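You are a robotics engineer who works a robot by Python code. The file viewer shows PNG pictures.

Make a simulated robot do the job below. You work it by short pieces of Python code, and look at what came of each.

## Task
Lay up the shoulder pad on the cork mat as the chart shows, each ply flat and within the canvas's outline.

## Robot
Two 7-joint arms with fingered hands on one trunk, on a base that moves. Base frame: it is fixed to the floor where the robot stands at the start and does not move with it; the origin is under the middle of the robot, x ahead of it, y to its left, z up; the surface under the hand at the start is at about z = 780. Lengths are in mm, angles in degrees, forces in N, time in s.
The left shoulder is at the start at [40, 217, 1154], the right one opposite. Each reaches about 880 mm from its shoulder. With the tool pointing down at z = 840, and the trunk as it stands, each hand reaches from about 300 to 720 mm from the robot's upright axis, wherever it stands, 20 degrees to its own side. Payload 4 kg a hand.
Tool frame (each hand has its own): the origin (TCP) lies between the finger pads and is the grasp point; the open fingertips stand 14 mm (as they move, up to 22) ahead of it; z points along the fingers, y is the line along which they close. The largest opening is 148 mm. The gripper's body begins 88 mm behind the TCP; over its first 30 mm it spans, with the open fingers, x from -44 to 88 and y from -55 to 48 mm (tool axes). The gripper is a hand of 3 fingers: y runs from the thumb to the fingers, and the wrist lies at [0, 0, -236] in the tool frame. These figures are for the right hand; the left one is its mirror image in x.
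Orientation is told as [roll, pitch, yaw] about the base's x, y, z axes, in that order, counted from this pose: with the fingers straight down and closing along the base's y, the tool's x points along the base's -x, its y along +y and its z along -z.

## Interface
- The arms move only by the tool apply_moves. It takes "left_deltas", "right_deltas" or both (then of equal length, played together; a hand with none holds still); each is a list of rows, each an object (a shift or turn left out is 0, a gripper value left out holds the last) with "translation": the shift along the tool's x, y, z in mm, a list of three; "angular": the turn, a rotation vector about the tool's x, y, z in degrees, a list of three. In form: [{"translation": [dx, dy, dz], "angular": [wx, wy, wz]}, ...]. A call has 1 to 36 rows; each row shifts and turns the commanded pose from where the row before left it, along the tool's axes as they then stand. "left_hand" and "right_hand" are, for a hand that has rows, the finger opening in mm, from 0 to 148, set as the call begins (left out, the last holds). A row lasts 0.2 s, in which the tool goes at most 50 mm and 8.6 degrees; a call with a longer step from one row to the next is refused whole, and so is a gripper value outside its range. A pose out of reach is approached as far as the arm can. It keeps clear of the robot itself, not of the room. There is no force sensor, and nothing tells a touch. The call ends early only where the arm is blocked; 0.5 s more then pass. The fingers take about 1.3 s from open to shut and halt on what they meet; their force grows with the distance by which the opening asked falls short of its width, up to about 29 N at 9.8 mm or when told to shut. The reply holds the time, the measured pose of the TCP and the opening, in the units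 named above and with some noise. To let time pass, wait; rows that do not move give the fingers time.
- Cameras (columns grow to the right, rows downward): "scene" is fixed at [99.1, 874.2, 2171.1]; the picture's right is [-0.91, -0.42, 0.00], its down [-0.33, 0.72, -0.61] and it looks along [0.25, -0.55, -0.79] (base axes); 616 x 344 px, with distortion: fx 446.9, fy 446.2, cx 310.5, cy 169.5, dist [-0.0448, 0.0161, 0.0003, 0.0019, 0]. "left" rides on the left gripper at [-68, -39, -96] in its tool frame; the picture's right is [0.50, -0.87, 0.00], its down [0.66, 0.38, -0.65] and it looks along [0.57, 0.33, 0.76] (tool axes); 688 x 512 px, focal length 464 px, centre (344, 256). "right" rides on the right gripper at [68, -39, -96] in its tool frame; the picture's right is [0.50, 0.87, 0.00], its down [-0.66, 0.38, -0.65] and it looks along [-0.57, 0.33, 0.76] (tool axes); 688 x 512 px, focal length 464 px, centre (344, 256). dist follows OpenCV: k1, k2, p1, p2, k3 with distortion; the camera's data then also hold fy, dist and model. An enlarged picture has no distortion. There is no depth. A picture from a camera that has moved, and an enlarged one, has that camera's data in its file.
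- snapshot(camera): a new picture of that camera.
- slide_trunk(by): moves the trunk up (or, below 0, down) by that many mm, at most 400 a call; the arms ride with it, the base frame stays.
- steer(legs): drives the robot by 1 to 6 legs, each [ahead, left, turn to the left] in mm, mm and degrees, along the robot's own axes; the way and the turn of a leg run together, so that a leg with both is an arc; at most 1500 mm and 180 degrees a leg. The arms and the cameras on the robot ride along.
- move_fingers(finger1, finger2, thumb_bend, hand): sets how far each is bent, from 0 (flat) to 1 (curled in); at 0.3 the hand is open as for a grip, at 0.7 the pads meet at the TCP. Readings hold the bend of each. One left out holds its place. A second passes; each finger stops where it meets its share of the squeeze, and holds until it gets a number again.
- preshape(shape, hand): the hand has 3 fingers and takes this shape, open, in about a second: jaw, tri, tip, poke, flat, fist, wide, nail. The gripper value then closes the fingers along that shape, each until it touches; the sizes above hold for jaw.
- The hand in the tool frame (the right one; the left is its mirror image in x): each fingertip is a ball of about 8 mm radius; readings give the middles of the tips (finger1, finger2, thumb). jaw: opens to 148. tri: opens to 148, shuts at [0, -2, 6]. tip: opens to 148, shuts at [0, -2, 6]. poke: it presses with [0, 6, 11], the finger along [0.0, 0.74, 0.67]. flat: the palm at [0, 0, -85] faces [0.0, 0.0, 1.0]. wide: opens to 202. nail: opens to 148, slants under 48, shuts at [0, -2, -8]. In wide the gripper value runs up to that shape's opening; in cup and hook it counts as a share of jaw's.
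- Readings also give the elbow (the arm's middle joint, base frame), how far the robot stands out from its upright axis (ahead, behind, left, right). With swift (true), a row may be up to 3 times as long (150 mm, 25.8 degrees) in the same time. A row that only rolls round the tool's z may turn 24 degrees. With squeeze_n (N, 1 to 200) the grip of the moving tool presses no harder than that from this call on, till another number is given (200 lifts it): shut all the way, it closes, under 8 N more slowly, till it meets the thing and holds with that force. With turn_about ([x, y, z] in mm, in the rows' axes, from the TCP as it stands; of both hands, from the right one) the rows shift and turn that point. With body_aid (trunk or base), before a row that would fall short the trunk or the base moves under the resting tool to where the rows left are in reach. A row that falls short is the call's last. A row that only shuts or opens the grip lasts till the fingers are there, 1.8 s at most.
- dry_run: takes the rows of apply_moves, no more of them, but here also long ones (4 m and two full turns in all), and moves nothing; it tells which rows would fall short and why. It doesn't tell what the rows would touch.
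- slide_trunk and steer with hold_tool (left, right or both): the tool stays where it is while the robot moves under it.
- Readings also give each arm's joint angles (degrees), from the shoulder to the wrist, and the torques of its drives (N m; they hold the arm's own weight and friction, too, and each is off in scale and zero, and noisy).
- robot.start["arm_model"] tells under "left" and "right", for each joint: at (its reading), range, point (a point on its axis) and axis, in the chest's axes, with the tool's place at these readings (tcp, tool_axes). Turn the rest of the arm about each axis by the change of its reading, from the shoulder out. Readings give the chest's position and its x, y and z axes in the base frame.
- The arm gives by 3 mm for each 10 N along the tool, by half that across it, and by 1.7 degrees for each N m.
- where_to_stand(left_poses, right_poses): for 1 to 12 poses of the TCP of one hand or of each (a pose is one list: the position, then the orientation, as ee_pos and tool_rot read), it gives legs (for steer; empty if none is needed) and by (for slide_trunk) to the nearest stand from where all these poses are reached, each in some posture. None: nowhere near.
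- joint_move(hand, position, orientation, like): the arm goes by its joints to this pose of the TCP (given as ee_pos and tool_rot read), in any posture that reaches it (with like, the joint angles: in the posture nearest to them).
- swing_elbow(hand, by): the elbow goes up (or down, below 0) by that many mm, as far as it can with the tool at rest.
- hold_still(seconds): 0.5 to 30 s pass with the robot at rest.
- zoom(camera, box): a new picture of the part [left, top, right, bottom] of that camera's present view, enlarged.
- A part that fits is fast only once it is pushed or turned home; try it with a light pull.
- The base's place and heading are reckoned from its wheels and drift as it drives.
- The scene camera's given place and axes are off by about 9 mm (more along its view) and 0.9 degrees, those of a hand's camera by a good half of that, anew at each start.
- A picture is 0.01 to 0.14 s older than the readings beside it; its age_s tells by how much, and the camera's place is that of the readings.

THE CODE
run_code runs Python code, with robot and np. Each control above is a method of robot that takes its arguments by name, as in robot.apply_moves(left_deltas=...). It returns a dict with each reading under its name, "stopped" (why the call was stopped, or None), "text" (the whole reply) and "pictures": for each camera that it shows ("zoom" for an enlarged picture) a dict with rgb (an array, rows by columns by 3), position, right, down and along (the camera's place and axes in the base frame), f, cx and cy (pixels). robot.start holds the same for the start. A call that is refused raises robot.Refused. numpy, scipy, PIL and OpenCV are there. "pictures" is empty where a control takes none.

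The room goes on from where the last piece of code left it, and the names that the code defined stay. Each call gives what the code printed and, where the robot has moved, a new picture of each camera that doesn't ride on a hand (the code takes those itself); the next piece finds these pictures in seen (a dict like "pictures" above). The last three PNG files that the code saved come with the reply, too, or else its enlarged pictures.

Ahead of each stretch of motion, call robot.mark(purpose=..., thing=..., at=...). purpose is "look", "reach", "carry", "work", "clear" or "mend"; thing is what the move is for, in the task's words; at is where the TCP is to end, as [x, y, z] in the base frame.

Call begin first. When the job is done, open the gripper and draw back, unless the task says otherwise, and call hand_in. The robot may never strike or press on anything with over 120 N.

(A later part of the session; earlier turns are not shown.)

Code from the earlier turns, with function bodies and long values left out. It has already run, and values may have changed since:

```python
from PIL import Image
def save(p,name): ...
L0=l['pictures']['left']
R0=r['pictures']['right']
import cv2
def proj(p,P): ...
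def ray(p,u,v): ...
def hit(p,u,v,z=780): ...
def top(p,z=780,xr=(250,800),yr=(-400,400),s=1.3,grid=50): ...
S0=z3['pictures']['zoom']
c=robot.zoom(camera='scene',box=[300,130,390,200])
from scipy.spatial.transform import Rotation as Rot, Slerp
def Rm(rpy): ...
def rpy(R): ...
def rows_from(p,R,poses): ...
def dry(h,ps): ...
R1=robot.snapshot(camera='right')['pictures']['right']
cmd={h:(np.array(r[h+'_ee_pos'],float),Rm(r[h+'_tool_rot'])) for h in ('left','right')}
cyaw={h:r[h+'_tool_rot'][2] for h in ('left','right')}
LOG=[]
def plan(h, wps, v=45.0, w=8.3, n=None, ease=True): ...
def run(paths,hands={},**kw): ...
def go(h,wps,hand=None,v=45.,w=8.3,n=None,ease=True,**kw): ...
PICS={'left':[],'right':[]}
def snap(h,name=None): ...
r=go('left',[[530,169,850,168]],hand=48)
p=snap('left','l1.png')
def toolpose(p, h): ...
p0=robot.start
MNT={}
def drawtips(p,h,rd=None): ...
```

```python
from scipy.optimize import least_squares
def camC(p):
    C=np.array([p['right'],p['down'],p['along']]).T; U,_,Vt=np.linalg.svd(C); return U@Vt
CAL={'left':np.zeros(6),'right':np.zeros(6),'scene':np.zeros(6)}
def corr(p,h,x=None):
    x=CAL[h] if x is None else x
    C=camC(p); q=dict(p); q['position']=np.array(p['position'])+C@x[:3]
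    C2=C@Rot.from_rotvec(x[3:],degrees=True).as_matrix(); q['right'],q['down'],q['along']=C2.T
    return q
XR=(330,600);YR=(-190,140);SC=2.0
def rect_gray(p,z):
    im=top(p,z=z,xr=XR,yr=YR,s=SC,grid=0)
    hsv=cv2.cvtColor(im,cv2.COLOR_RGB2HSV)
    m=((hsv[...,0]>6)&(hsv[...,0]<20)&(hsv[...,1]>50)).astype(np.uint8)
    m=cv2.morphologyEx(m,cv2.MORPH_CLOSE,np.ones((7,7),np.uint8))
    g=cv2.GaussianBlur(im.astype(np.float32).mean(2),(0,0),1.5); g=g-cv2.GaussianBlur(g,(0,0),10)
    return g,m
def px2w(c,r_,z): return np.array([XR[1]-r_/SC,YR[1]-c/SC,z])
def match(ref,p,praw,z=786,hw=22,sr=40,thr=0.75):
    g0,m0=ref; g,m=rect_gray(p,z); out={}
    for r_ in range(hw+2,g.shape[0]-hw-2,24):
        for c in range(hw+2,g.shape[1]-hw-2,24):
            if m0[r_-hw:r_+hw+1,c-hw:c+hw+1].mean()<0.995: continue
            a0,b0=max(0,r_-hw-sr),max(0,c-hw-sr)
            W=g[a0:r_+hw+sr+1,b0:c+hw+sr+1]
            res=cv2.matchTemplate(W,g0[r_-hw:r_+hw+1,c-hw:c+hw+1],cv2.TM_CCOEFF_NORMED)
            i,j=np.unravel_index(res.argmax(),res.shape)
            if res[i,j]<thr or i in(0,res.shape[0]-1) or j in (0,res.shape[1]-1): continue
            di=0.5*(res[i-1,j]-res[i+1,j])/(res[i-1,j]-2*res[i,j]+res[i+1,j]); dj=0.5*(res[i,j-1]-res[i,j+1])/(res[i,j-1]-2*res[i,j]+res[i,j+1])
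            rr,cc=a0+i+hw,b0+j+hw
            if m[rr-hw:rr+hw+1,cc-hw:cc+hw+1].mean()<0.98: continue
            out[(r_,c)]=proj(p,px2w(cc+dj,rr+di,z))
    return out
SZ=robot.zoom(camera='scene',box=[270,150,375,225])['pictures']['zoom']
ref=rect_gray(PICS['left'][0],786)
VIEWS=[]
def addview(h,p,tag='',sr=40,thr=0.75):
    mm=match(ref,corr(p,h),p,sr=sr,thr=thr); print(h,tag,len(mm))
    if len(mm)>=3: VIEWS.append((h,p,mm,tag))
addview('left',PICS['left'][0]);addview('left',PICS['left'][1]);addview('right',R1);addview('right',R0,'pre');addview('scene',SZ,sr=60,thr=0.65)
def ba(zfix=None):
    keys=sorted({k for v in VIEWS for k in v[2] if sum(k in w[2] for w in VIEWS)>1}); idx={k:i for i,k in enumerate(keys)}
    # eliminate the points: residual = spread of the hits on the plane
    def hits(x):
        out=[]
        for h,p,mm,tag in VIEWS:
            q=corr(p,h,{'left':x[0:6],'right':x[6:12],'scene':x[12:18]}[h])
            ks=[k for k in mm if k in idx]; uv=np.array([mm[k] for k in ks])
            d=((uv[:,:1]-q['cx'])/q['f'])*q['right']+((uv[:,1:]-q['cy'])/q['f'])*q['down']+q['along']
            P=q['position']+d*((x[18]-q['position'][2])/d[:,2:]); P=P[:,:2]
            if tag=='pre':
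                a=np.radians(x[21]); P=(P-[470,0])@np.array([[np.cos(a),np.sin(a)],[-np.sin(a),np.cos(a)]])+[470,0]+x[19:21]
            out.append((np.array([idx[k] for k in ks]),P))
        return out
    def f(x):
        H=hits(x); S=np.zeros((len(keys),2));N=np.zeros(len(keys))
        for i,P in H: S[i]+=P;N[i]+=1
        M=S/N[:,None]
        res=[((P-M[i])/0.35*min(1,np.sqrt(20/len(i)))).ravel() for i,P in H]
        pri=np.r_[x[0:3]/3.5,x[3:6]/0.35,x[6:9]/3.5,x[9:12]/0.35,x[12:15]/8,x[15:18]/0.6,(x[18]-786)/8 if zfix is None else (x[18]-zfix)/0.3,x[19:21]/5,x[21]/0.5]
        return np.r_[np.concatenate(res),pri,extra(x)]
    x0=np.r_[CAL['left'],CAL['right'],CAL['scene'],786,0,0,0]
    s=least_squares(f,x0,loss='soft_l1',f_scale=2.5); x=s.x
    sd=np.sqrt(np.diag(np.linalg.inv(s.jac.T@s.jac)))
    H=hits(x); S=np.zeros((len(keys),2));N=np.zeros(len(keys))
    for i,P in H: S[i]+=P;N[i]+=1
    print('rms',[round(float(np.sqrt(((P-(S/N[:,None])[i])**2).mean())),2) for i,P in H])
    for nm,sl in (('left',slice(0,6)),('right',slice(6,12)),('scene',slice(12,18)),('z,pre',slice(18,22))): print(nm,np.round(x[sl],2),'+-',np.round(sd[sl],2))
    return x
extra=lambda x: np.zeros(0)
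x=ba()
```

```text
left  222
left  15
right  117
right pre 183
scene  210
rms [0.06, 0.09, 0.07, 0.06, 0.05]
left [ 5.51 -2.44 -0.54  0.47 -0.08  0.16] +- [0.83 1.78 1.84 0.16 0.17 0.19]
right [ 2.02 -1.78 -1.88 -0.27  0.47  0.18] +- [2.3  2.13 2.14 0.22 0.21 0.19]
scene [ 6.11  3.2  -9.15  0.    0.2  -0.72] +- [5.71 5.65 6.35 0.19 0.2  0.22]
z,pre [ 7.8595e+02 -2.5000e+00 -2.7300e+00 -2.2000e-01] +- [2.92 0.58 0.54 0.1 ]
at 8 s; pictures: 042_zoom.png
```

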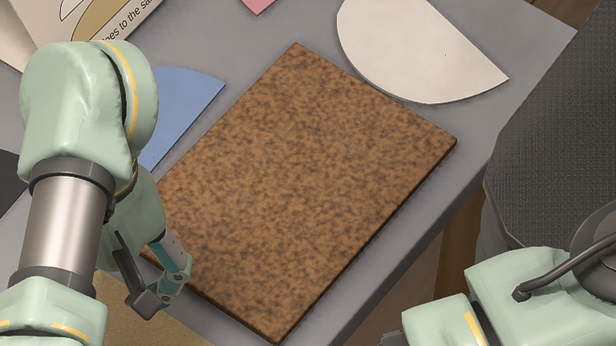

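```python
CAL['left'],CAL['right'],CAL['scene']=x[0:6].copy(),x[6:12].copy(),x[12:18].copy(); PRE=x[19:22].copy()
def precorr(q):
    a=np.radians(PRE[2]); Rz=Rot.from_euler('z',a).as_matrix(); q=dict(q); c=np.array([470,0,0])
    q['position']=Rz@(q['position']-c)+c+np.r_[PRE[:2],0]
    for k in('right','down','along'): q[k]=Rz@q[k]
    return q
R0c=precorr(corr(R0,'right')); R1c=corr(R1,'right'); S0c=corr(S0,'scene'); Sw=corr(c['pictures']['zoom'],'scene') if isinstance(c,dict) else None
def outline(p,seed,z,half=125,s=3.,tol=None):
    xr=(seed[0]-half,seed[0]+half); yr=(seed[1]-half,seed[1]+half)
    im=top(p,z=z,xr=xr,yr=yr,s=s,grid=0); lab=cv2.GaussianBlur(cv2.cvtColor(im,cv2.COLOR_RGB2LAB).astype(np.float32),(0,0),1.2)
    n=im.shape[0]//2; c0=lab[n-15:n+15,n-15:n+15].reshape(-1,3).mean(0)
    d=np.linalg.norm((lab-c0)*[0.5,1,1],axis=2); m=(d<tol).astype(np.uint8)
    m=cv2.morphologyEx(m,cv2.MORPH_OPEN,np.ones((5,5),np.uint8))
    k,lb=cv2.connectedComponents(m); m=(lb==lb[n,n]).astype(np.uint8)
    cs,_=cv2.findContours(m,cv2.RETR_EXTERNAL,cv2.CHAIN_APPROX_NONE); cc=max(cs,key=len)[:,0]
    vis=im.copy(); cv2.drawContours(vis,[cc],-1,(255,0,0),1)
    return np.c_[xr[1]-cc[:,1]/s,yr[1]-cc[:,0]/s],vis
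def dframe(P):
    hull=cv2.convexHull(P.astype(np.float32))[:,0]; ap=cv2.approxPolyDP(hull,1.2,True)[:,0]
    i=np.argmax(np.linalg.norm(np.roll(ap,-1,0)-ap,axis=1)); a,b=ap[i],ap[(i+1)%len(ap)]
    t=(b-a)/np.linalg.norm(b-a); n=np.array([-t[1],t[0]]); 
    if (P.mean(0)-a)@n<0:n=-n
    E=P[(abs((P-a)@n)<2)&((P-a)@t>6)&((P-b)@t<-6)]; m=E.mean(0); t=np.linalg.svd(E-m,full_matrices=False)[2][0]; n2=np.array([-t[1],t[0]]); n=n2*np.sign(n2@n); t=np.array([-n[1],n[0]])
    u=(P-m)@t; v=(P-m)@n; o=m+t*(u.max()+u.min())/2
    Q=np.c_[(P-o)@n,(P-o)@t]; M=cv2.moments(Q.astype(np.float32))
    return dict(o=o,ang=np.degrees(np.arctan2(n[1],n[0])),L=np.ptp(u),D=v.max(),cen=np.array([M['m10'],M['m01']])/M['m00'],Q=Q)
PL={}; vs=[]
for nm,p,seed,zz,tol in (('canvas',R0c,(532,165),781,17),('felt',R0c,(715,130),782,22),('blue',R1c,(602,-30),783,13),('pink',R1c,(572,-232),783,13),('white',Sw,(425,-205),783,17),('feltS',S0c,(715,130),782,20),('whiteL',corr(PICS['left'][0],'left'),(425,-205),783,9)):
    P,vis=outline(p,seed,zz,tol=tol); d=dframe(P); PL[nm]=d; vs.append(cv2.resize(vis,(375,375),interpolation=cv2.INTER_AREA))
    print(nm,{k:np.round(v,1) for k,v in d.items() if k!='Q'})
vs.append(vs[0]*0)
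Image.fromarray(np.vstack([np.hstack(vs[:4]),np.hstack(vs[4:])])).save('a.png')
im=np.full((700,1100,3),255,np.uint8)
for nm,col in (('canvas',(200,160,0)),('felt',(0,0,0)),('blue',(0,0,255)),('pink',(255,0,150)),('whiteL',(0,180,0))):
    Q=PL[nm]['Q']; cv2.polylines(im,[np.c_[550-Q[:,1]*5,660-Q[:,0]*5].astype(np.int32)],True,col,1)
Image.fromarray(im).save('b.png')
```

```text
canvas {'o': array([524.5, 119.5]), 'ang': np.float64(77.5), 'L': np.float64(188.7), 'D': np.float64(114.8), 'cen': array([49.9, -0.1])}
felt {'o': array([662.7, 135.9]), 'ang': np.float64(-7.8), 'L': np.float64(188.1), 'D': np.float64(114.3), 'cen': array([49.7,  0.3])}
blue {'o': array([564.1, -31.2]), 'ang': np.float64(-8.5), 'L': np.float64(134.6), 'D': np.float64(77.7), 'cen': array([33.8,  0. ])}
pink {'o': array([ 546. , -225.2]), 'ang': np.float64(-18.4), 'L': np.float64(99.1), 'D': np.float64(57.5), 'cen': array([25. , -0.1])}
white {'o': array([ 409.9, -242.2]), 'ang': np.float64(62.4), 'L': np.float64(165.5), 'D': np.float64(97.9), 'cen': array([44.6,  0.9])}
feltS {'o': array([665.1, 142.6]), 'ang': np.float64(-7.7), 'L': np.float64(190.4), 'D': np.float64(115.3), 'cen': array([50.1,  0.1])}
whiteL {'o': array([ 411.7, -239.6]), 'ang': np.float64(62.5), 'L': np.float64(164.1), 'D': np.float64(98.0), 'cen': array([42.5, -0.3])}
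at 8 s; pictures: a.png, b.png
```

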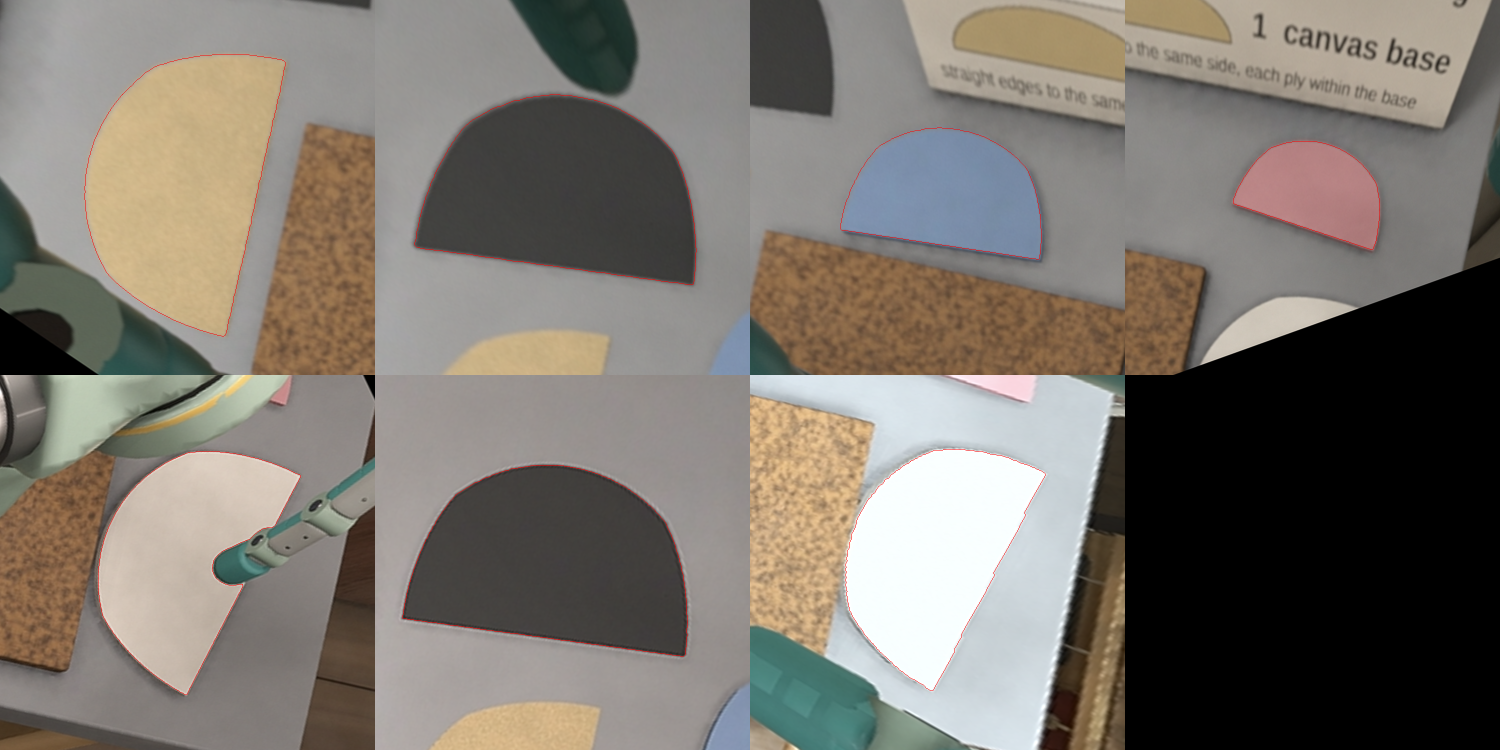

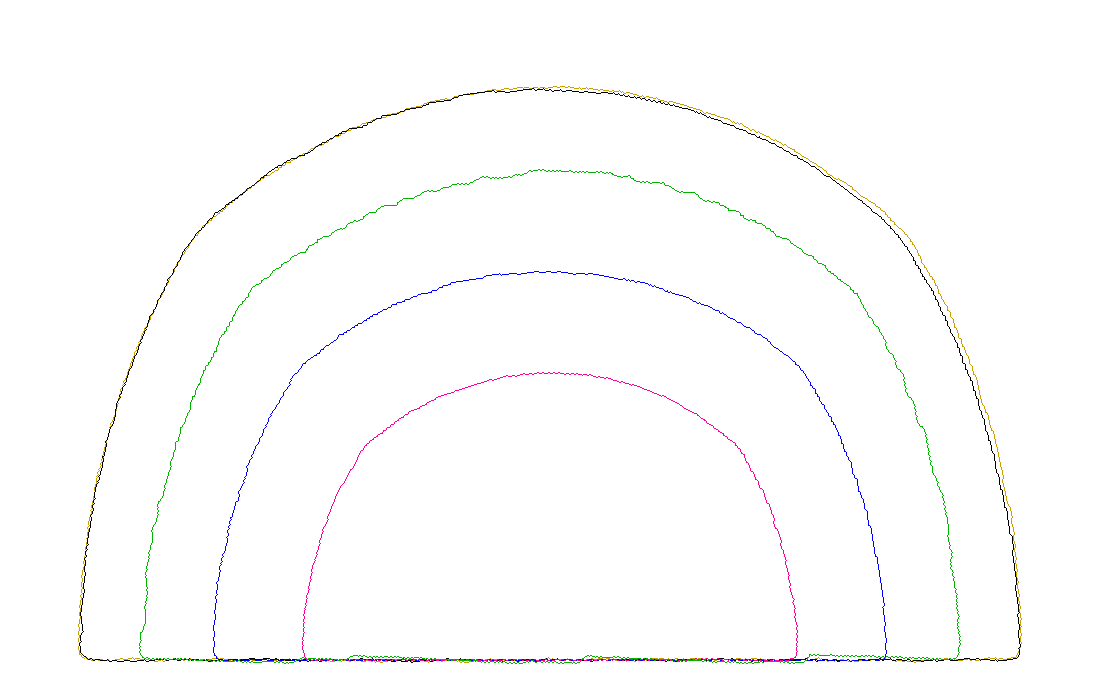

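```python
def mount(h):
    s=1 if h=='right' else -1
    rt=np.array([0.5,s*np.sqrt(3)/2,0]); al=np.array([-s*0.566,0.3268,0.7569]); al/=np.linalg.norm(al); dn=np.cross(al,rt)
    return np.array([s*67.8,-39.1,-96]),np.array([rt,dn,al]).T
def tcp(p,h):
    t,Cm=mount(h); R=camC(p)@Cm.T; return np.array(p['position'])-R@t,R
def rep(p,h):
    o,R=tcp(p,h); print(h,'true tcp',np.round(o,1),np.round(rpy(R),2),'minus cmd',np.round(o-p['cmd'][0],1))
for pp in PICS['left']: rep(pp,'left')
r=go('left',[[535,168.5,815,167.5],[535,168.5,793,167.5]],v=14)
p=snap('left','l1.png'); rep(p,'left')
```

```text
left true tcp [509.7 160.6 976.7] [1.700e-01 2.000e-02 9.017e+01] minus cmd [-0.3 -1.4  1.7]
left true tcp [530.9 167.7 849.6] [ 1.5000e-01 -2.0000e-02  1.6797e+02] minus cmd [ 0.9 -1.3 -0.4]
left cmd [535.  168.5 793.    0.    0.  167.5] meas [536.0, 169.4, 796.1] [0.2, -0.1, 167.8] w 48.4 bend [0.57, 0.57, 0.57] 
  tips [[-26.5, 16.4, 5.8], [27.4, 16.3, 6.0], [-1.0, -32.2, 5.7]] 
  q [62.7, 50.4, -75.5, 111.5, -143.5, 108.8, 112.0] tau [12.98, 3.06, 4.94, 0.92, -0.07, -0.22, 0.0]
left true tcp [536.1 167.8 794.5] [1.9000e-01 3.0000e-02 1.6782e+02] minus cmd [ 1.1 -0.7  1.5]
at 10 s; pictures: scene, l1.png
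```

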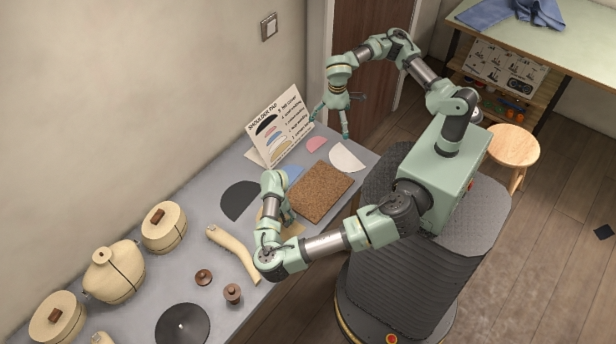

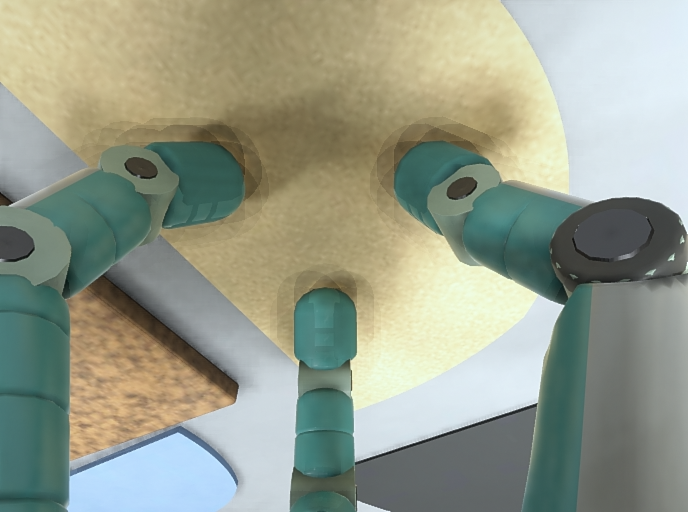

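```python
r=go('left',[[535,168.5,790.5,167.5]])
p=snap('left','l1.png'); rep(p,'left')
```

```text
left cmd [535.  168.5 790.5   0.    0.  167.5] meas [535.9, 169.1, 796.1] [0.2, 0.0, 167.9] w 48.7 bend [0.57, 0.57, 0.57] 
  tips [[-27.2, 15.1, 4.8], [27.4, 16.3, 6.0], [-1.0, -32.2, 5.7]] 
  q [62.6, 50.4, -75.5, 111.6, -143.6, 108.8, 112.1] tau [11.35, 2.51, 3.49, 1.23, 0.12, -0.08, 0.09]
left true tcp [536.  167.6 794.5] [1.6000e-01 1.2000e-01 1.6785e+02] minus cmd [ 1.  -0.9  4. ]
at 11 s; pictures: scene, l1.png
```

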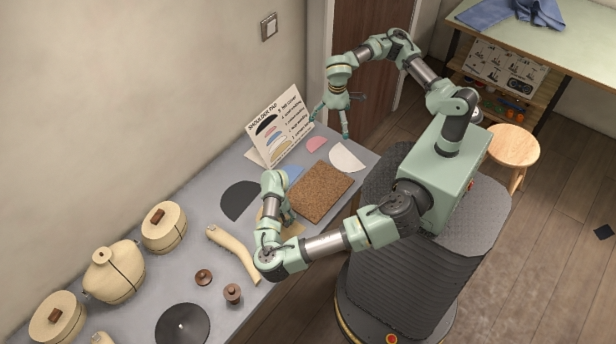

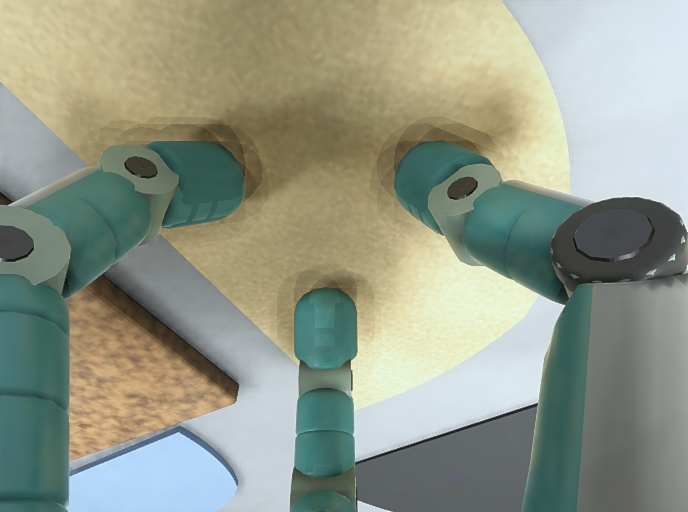

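```python
def grip(h,wd,n=1,**kw):
    p,R=cmd[h]; e=rpy(R); e[2]=cyaw[h]
    return run({h:np.array([np.r_[p,e]]*n)},{h:wd},**kw)
r=grip('left',0)
p=snap('left','l1.png'); rep(p,'left')
pr=snap('right','r1.png')
```

```text
left cmd [535.  168.5 790.5   0.    0.  167.5] meas [535.5, 167.4, 796.1] [0.1, 0.1, 167.8] w 32.4 bend [0.61, 0.61, 0.62] 
  tips [[-21.7, 13.6, 5.9], [21.2, 12.5, 5.9], [-0.5, -22.7, 6.2]] 
  q [62.7, 50.3, -75.5, 111.6, -143.7, 108.8, 112.2] tau [10.65, 3.69, 4.06, 0.99, 0.12, -0.15, 0.0]
left true tcp [535.7 166.8 794.8] [1.2000e-01 1.3000e-01 1.6773e+02] minus cmd [ 0.7 -1.7  4.3]
at 12 s; pictures: scene, l1.png, r1.png
```

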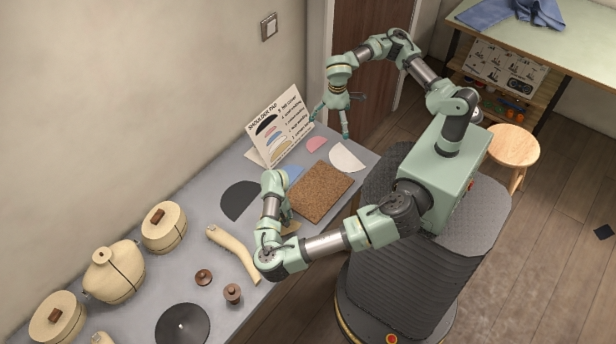

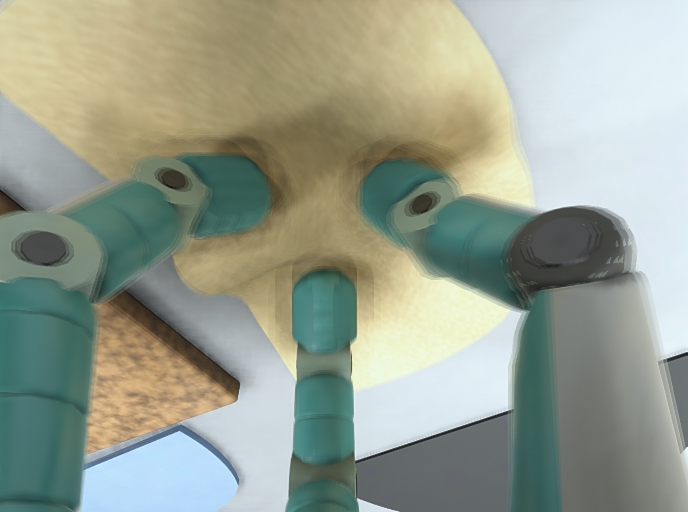

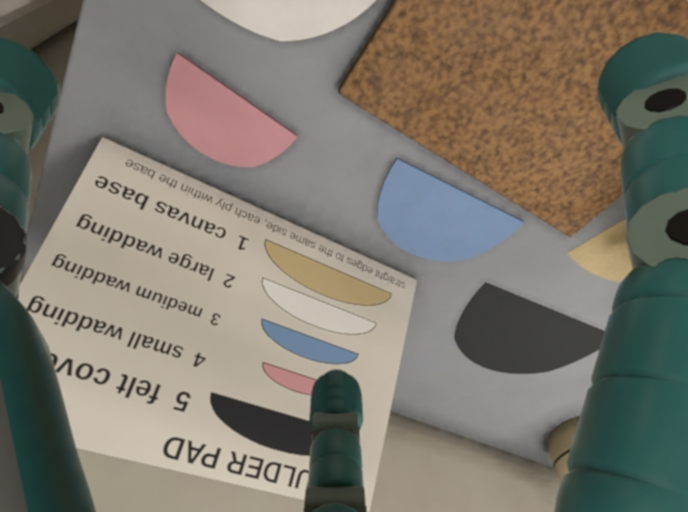

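```python
r=robot.hold_still(seconds=0.5); LOG.append(r); print(r['left_width'],r['left_bend'],r['left_fingertips'],r['time'])
p=snap('left','l1.png'); rep(p,'left')
a=robot.zoom(camera='scene',box=[235,170,335,250]); save(a['pictures']['zoom'],'a.png')
```

```text
2.1 [0.7, 0.7, 0.69] [[-7.7, 3.3, 4.7], [7.3, 5.2, 4.9], [0.0, -9.1, 6.3]] 13.8
left true tcp [536.  167.  794.9] [  0.31   0.4  167.68] minus cmd [ 1.  -1.5  4.4]
at 14 s; pictures: scene, l1.png, a.png
```

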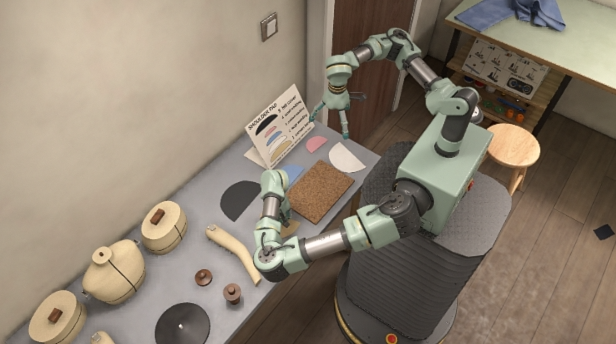

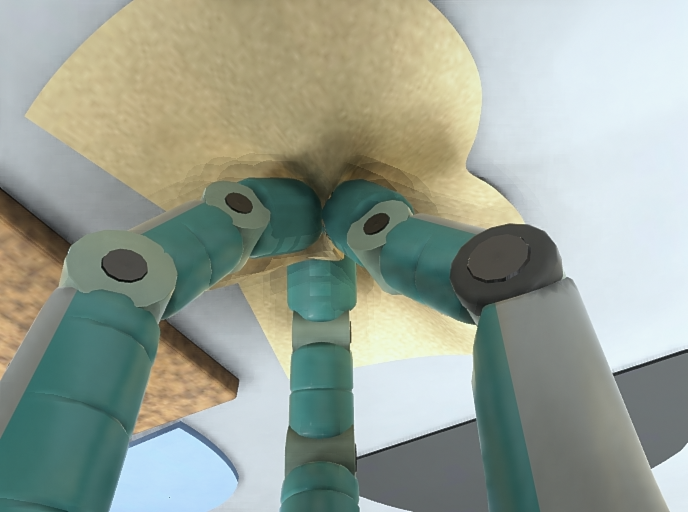

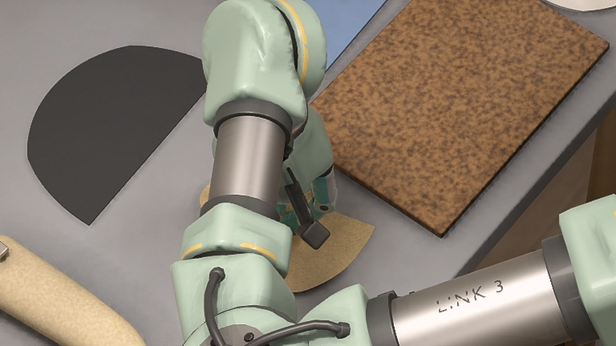

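```python
robot.mark(purpose='carry',thing='canvas base',at=[462,-24,800])
r=go('left',[[535,168.5,815,167.5],[530,155,865,163]],v=18)
p=snap('left','l1.png'); rep(p,'left')
pr=snap('right','r1.png')
a=robot.zoom(camera='scene',box=[235,160,335,240]); save(a['pictures']['zoom'],'a.png')
```

```text
left cmd [530. 155. 865.   0.   0. 163.] meas [528.0, 154.4, 867.7] [0.0, -0.3, 162.8] w 1.9 bend [0.7, 0.7, 0.69] 
  tips [[-7.7, 3.3, 4.7], [6.7, 3.7, 4.8], [0.0, -9.1, 6.3]] 
  q [72.3, 49.9, -75.5, 116.0, -139.6, 117.7, 107.7] tau [15.45, 1.94, 6.06, 0.84, 0.09, -0.04, 0.05]
left true tcp [529.9 155.3 866.2] [ 5.0000e-02 -8.0000e-02  1.6292e+02] minus cmd [-0.1  0.3  1.2]
at 15 s; pictures: scene, l1.png, r1.png, a.png
```

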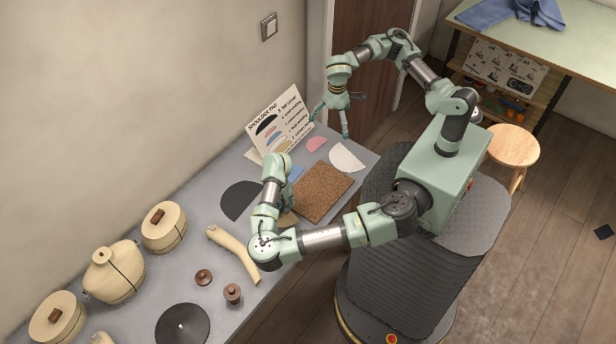

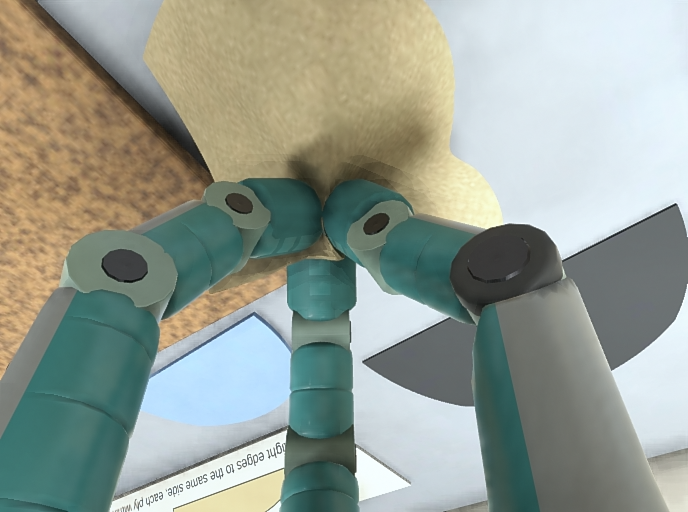

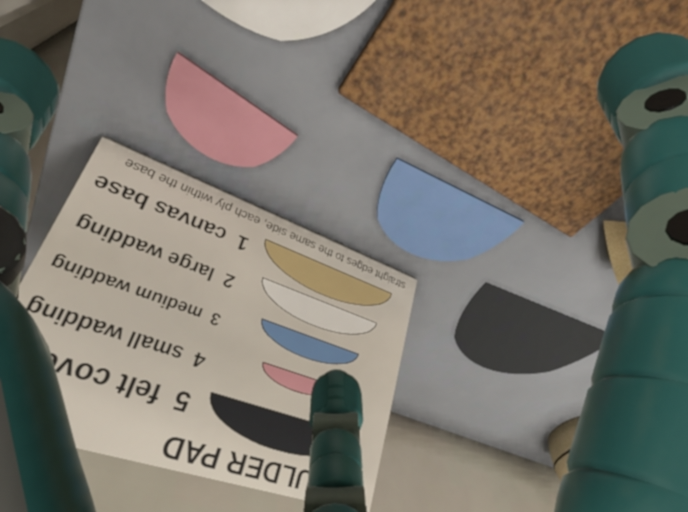

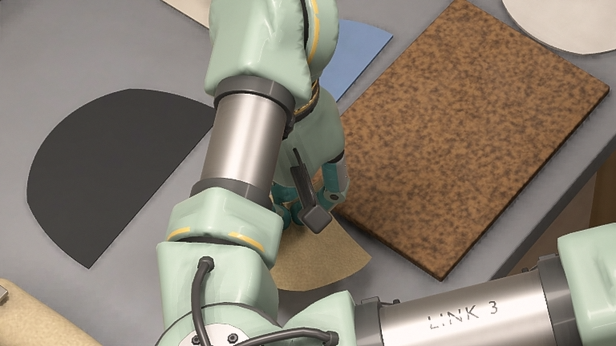

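```python
SZc=corr(SZ,'scene')
A,B,C_=[hit(SZc,u,v,786) for u,v in ((296,42),(457,141),(277,339))]
print(A,B,C_,(A+C_)/2,np.degrees(np.arctan2(*(C_-B)[[1,0]])),np.linalg.norm(C_-B),np.linalg.norm(A-B))
MC=((A+C_)/2)[:2]; ANG=-12.3; NN=np.array([np.cos(np.radians(ANG)),np.sin(np.radians(ANG))]); TT=np.array([-NN[1],NN[0]])
tg=MC-7.5*NN; print(tg)
r=run({'left':plan('left',[[495,60,880,120],[tg[0],tg[1],862,90+ANG]]),'right':plan('right',[[445,-240,935,80]])},{'right':60})
p=snap('left','l1.png'); rep(p,'left')
pr=snap('right','r1.png'); rep(pr,'right')
a=robot.zoom(camera='scene',box=[265,135,385,230]); save(a['pictures']['zoom'],'a.png')
```

```text
[ 516.88684446 -159.30716863  786.        ] [ 351.4343086  -120.28341742  786.        ] [408.03005866 118.18484575 786.        ] [462.45845156 -20.56116144 786.        ] 76.64898456200179 245.09221012352015 169.99233741170465
[455.13060975 -18.96343354]
left cmd [455.1 -19.  862.    0.    0.   77.7] meas [454.9, -19.7, 864.6] [0.0, -0.1, 77.7] w 2.1 bend [0.7, 0.7, 0.69] 
  tips [[-7.7, 3.3, 4.7], [6.7, 3.7, 4.8], [0.0, -9.1, 6.3]] 
  q [82.3, 23.8, -91.0, 118.2, -133.6, 109.2, 57.2] tau [16.84, 0.44, 5.8, 0.74, 0.02, -0.1, -0.02]
right cmd [ 445. -240.  935.    0.    0.   80.] meas [444.1, -242.3, 934.6] [0.1, -0.1, 79.7] w 58.7 bend [0.54, 0.54, 0.54] 
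  tips [[32.1, 19.5, 6.1], [-31.9, 18.9, 6.4], [0.7, -39.2, 6.1]] 
  q [98.7, 40.3, -97.8, 119.3, -117.2, 102.1, 46.7] tau [17.07, -0.59, 7.18, -0.5, -0.07, 0.11, 0.03]
left true tcp [454.8 -19.7 862.8] [-8.000e-02 -2.000e-02  7.771e+01] minus cmd [-0.3 -0.8  0.8]
right true tcp [ 444.7 -241.6  934.1] [ 1.000e-02 -2.200e-01  7.964e+01] minus cmd [-0.3 -1.6 -0.9]
at 19 s; pictures: scene, l1.png, r1.png, a.png
```

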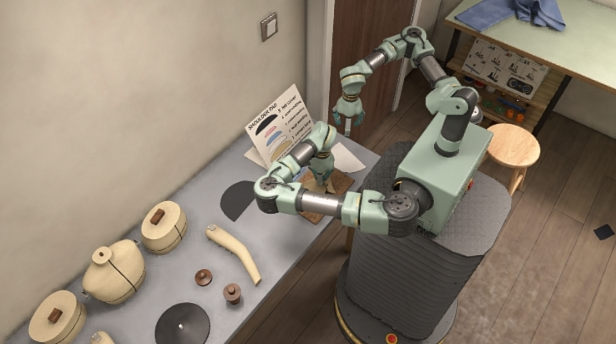

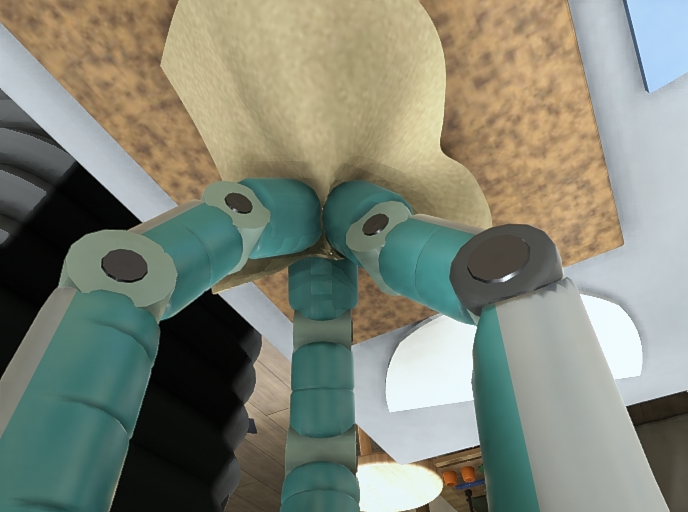

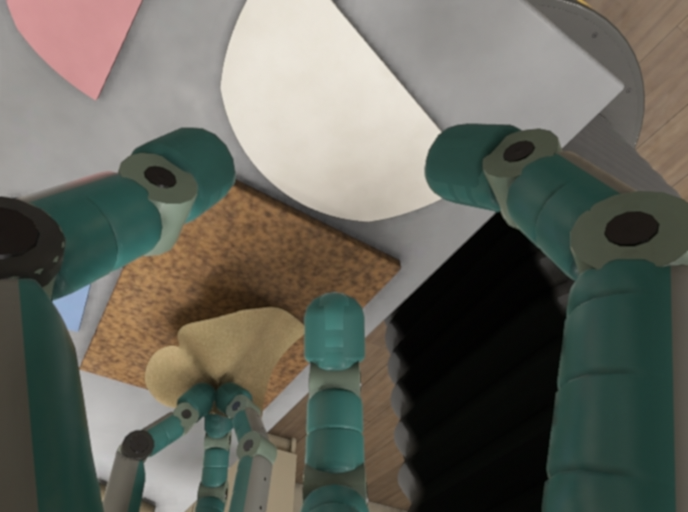

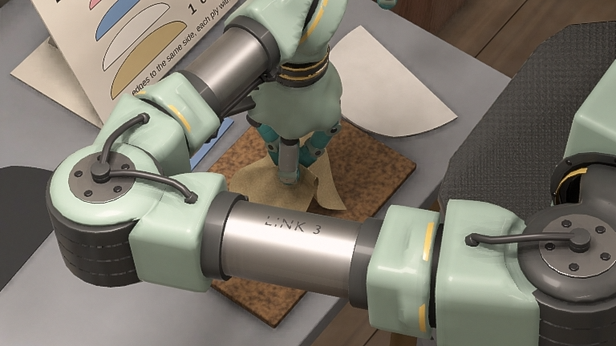

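```python
a=robot.zoom(camera='right',box=[100,260,340,440]); Image.fromarray(a['pictures']['zoom']['rgb'][::-1,::-1]).save('a.png')
b=robot.zoom(camera='scene',box=[295,160,350,200]); save(b['pictures']['zoom'],'b.png')
```

```text
at 19 s; pictures: a.png, b.png
```

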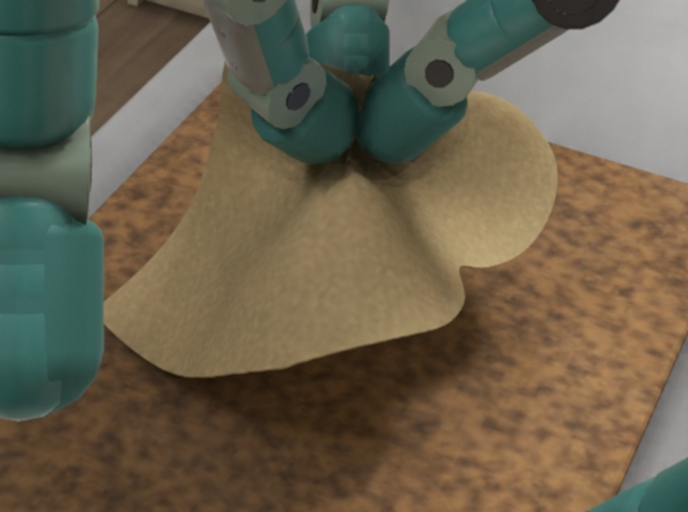

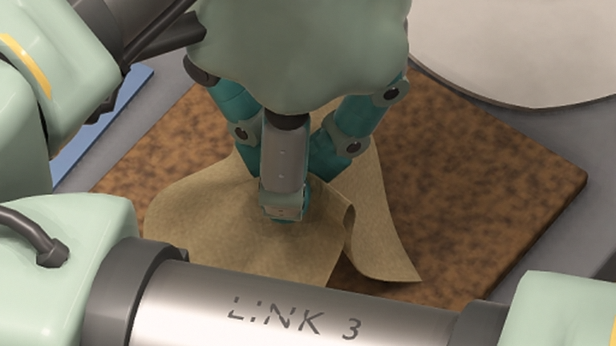

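```python
r=go('left',[[tg[0],tg[1],815,90+ANG]],v=12)
p=snap('left','l1.png'); rep(p,'left')
a=robot.zoom(camera='right',box=[100,200,380,410]); Image.fromarray(a['pictures']['zoom']['rgb'][::-1,::-1]).save('a.png')
b=robot.zoom(camera='scene',box=[285,160,355,220]); save(b['pictures']['zoom'],'b.png')
```

```text
left cmd [455.1 -19.  815.    0.    0.   77.7] meas [455.3, -19.5, 814.2] [0.0, 0.0, 77.7] w 2.1 bend [0.7, 0.7, 0.69] 
  tips [[-7.7, 3.3, 4.7], [6.7, 3.7, 4.8], [0.0, -9.1, 6.3]] 
  q [77.3, 23.6, -94.1, 116.0, -138.0, 105.3, 57.9] tau [16.97, 0.35, 5.92, 1.2, -0.09, -0.21, -0.03]
left true tcp [454.9 -20.7 814.5] [ 7.000e-02 -9.000e-02  7.757e+01] minus cmd [-0.2 -1.8 -0.5]
at 20 s; pictures: scene, l1.png, a.png, b.png
```

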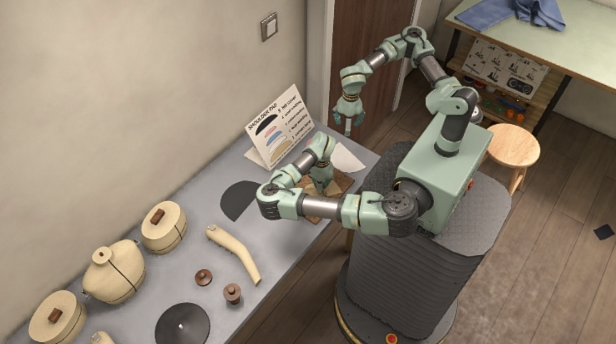

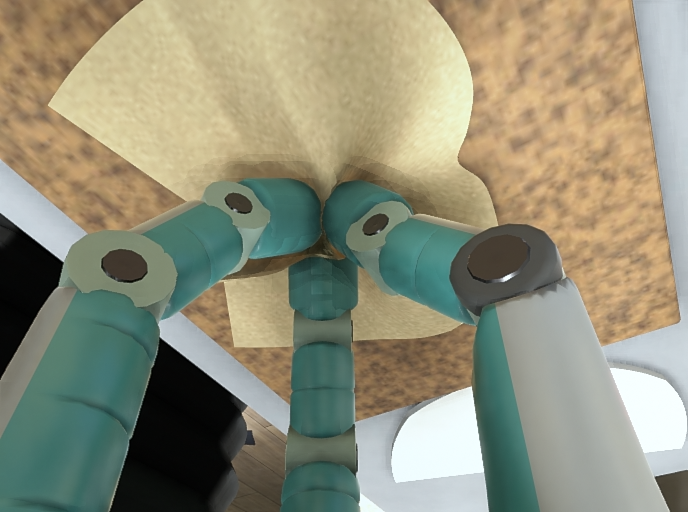

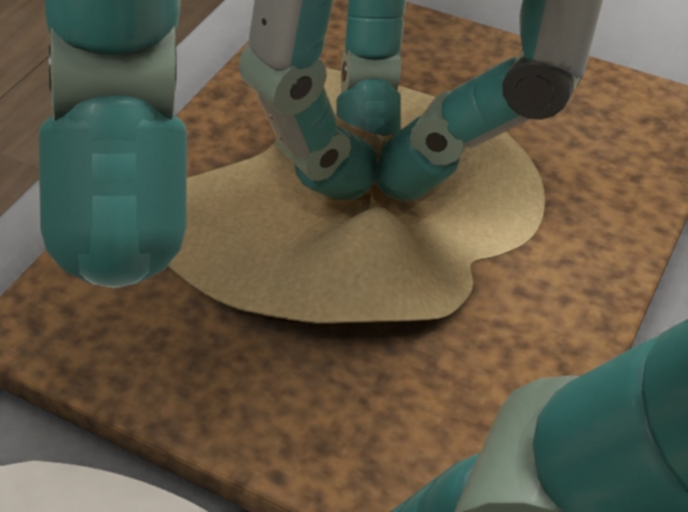

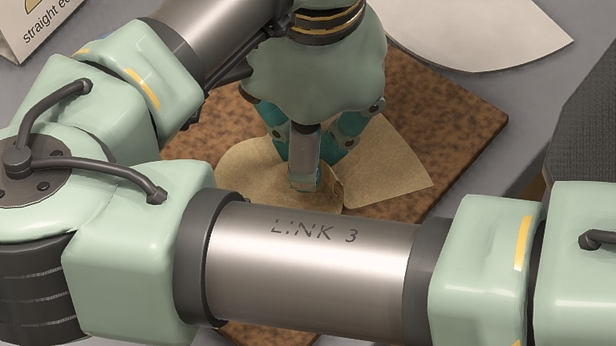

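```python
r=go('left',[[tg[0],tg[1],799.5,90+ANG]],v=10)
p=snap('left'); rep(p,'left')
r=grip('left',48,n=4)
p=snap('left','l1.png'); rep(p,'left')
a=robot.zoom(camera='right',box=[100,200,380,410]); Image.fromarray(a['pictures']['zoom']['rgb'][::-1,::-1]).save('a.png')
b=robot.zoom(camera='scene',box=[285,160,355,220]); save(b['pictures']['zoom'],'b.png')
```

```text
left cmd [455.1 -19.  799.5   0.    0.   77.7] meas [454.8, -19.8, 805.3] [-0.2, 0.0, 77.5] w 2.6 bend [0.7, 0.7, 0.69] 
  tips [[-6.9, 3.5, 5.5], [6.7, 3.7, 4.8], [-0.4, -8.1, 5.0]] 
  q [76.2, 23.5, -94.7, 115.2, -139.0, 104.2, 57.8] tau [12.55, 1.04, 3.15, 0.09, -0.09, -0.26, -0.07]
left true tcp [454.5 -20.  804.4] [-1.70e-01  5.00e-02  7.76e+01] minus cmd [-0.6 -1.   4.9]
left cmd [455.1 -19.  799.5   0.    0.   77.7] meas [455.2, -19.3, 801.9] [-0.2, 0.0, 77.5] w 16.8 bend [0.71, 0.71, 0.66] 
  tips [[-7.6, 4.3, 1.7], [8.1, 4.4, 1.7], [-0.2, -12.8, 2.4]] 
  q [75.9, 23.6, -94.9, 115.2, -139.3, 104.0, 57.9] tau [14.78, 0.64, 4.03, 1.2, 0.13, -0.02, 0.0]
left true tcp [455.5 -19.5 801.4] [-0.15  0.13 77.55] minus cmd [ 0.4 -0.5  1.9]
at 24 s; pictures: scene, l1.png, a.png, b.png
```

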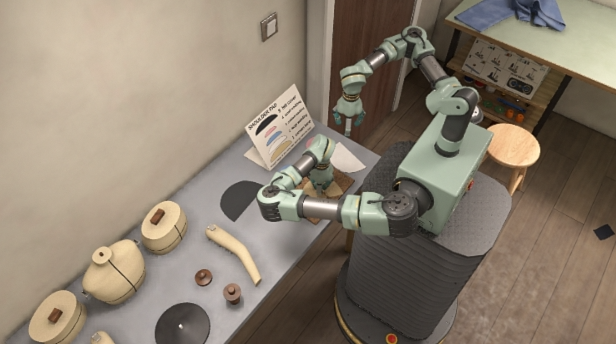

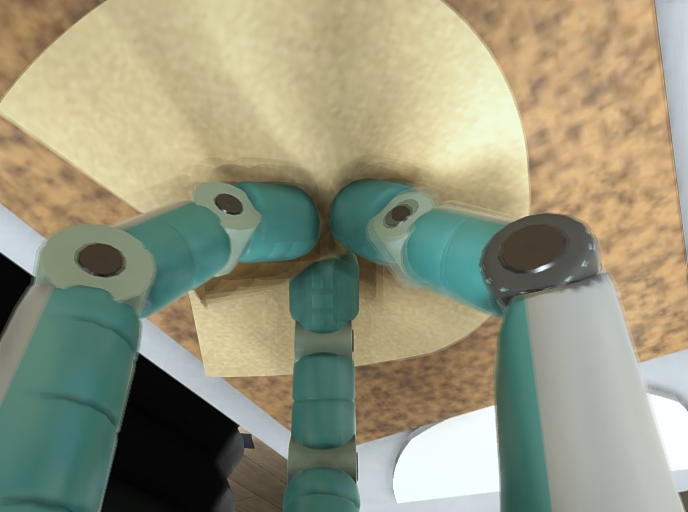

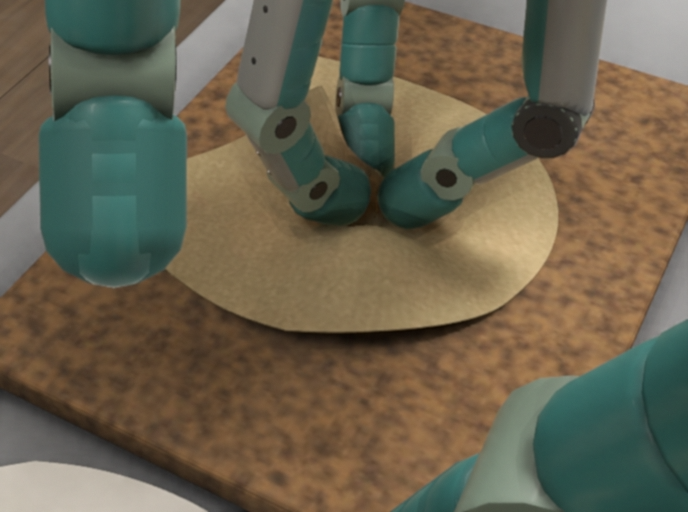

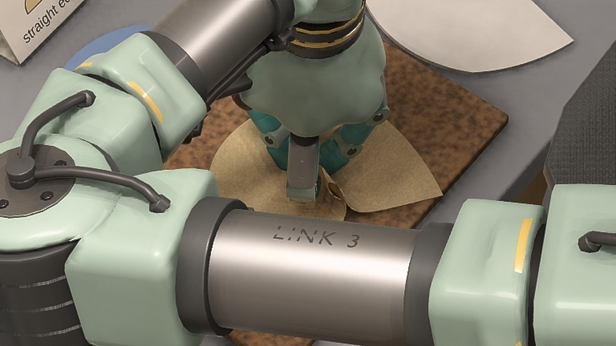

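```python
r=go('left',[[tg[0],tg[1],803.5,90+ANG]],n=3)
p=snap('left','l1.png'); rep(p,'left')
a=robot.zoom(camera='right',box=[100,200,380,410]); Image.fromarray(a['pictures']['zoom']['rgb'][::-1,::-1]).save('a.png')
b=robot.zoom(camera='scene',box=[285,160,355,220]); save(b['pictures']['zoom'],'b.png')
```

```text
left cmd [455.1 -19.  803.5   0.    0.   77.7] meas [455.2, -18.3, 805.5] [-0.1, -0.1, 77.5] w 13.4 bend [0.69, 0.69, 0.66] 
  tips [[-9.7, 5.7, 4.8], [10.4, 6.0, 4.5], [0.4, -12.8, 5.2]] 
  q [76.2, 23.7, -94.8, 115.3, -138.9, 104.3, 57.8] tau [16.66, 0.91, 5.03, 1.39, 0.1, -0.04, -0.04]
left true tcp [454.9 -18.2 803.6] [-7.000e-02 -1.000e-01  7.756e+01] minus cmd [-0.3  0.7  0.1]
at 25 s; pictures: scene, l1.png, a.png, b.png
```

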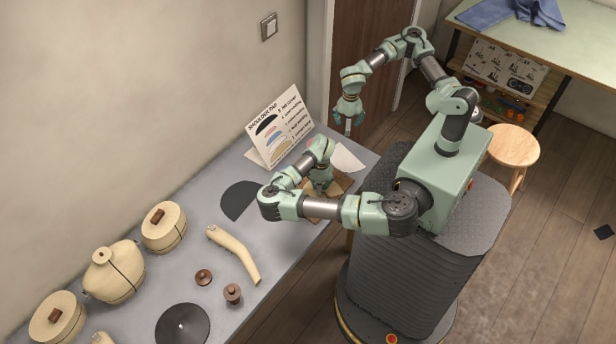

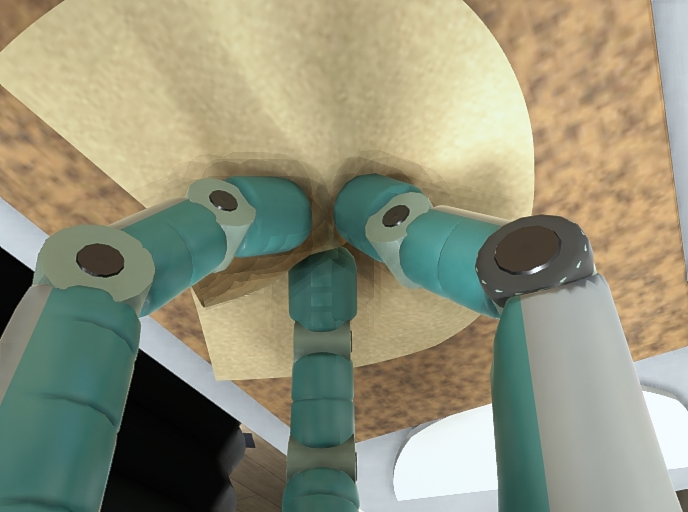

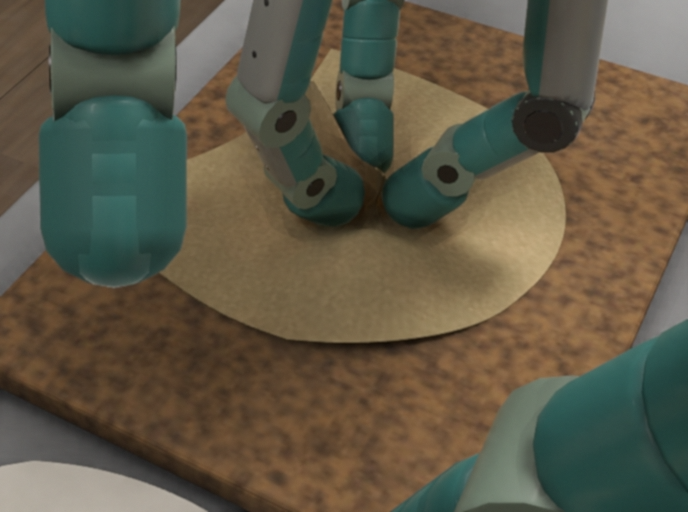

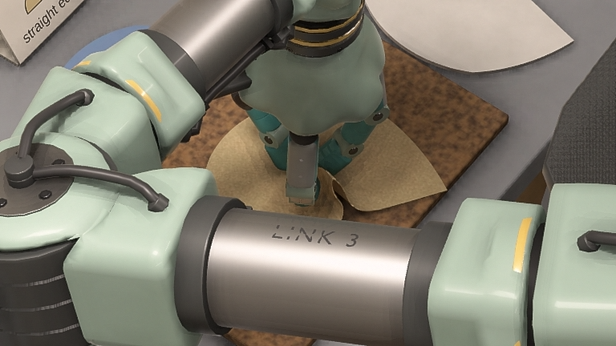

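```python
r=go('left',[[tg[0],tg[1],804.5,90+ANG]],n=3,hand=56)
p=snap('left','l1.png'); rep(p,'left')
a=robot.zoom(camera='right',box=[100,200,380,410]); Image.fromarray(a['pictures']['zoom']['rgb'][::-1,::-1]).save('a.png')
b=robot.zoom(camera='scene',box=[285,160,355,220]); save(b['pictures']['zoom'],'b.png')
```

```text
left cmd [455.1 -19.  804.5   0.    0.   77.7] meas [453.7, -18.4, 805.2] [-0.1, -0.1, 77.5] w 88.0 bend [0.56, 0.56, 0.4] 
  tips [[-29.8, 16.7, 5.7], [29.2, 16.9, 5.7], [-0.2, -33.6, 6.5]] 
  q [76.3, 23.6, -94.8, 115.5, -138.9, 104.4, 57.9] tau [17.19, 0.34, 5.53, 1.51, -0.05, -0.05, 0.07]
left true tcp [454.4 -19.3 805.7] [-6.00e-02 -5.00e-02  7.76e+01] minus cmd [-0.7 -0.3  1.2]
at 27 s; pictures: scene, l1.png, a.png, b.png
```

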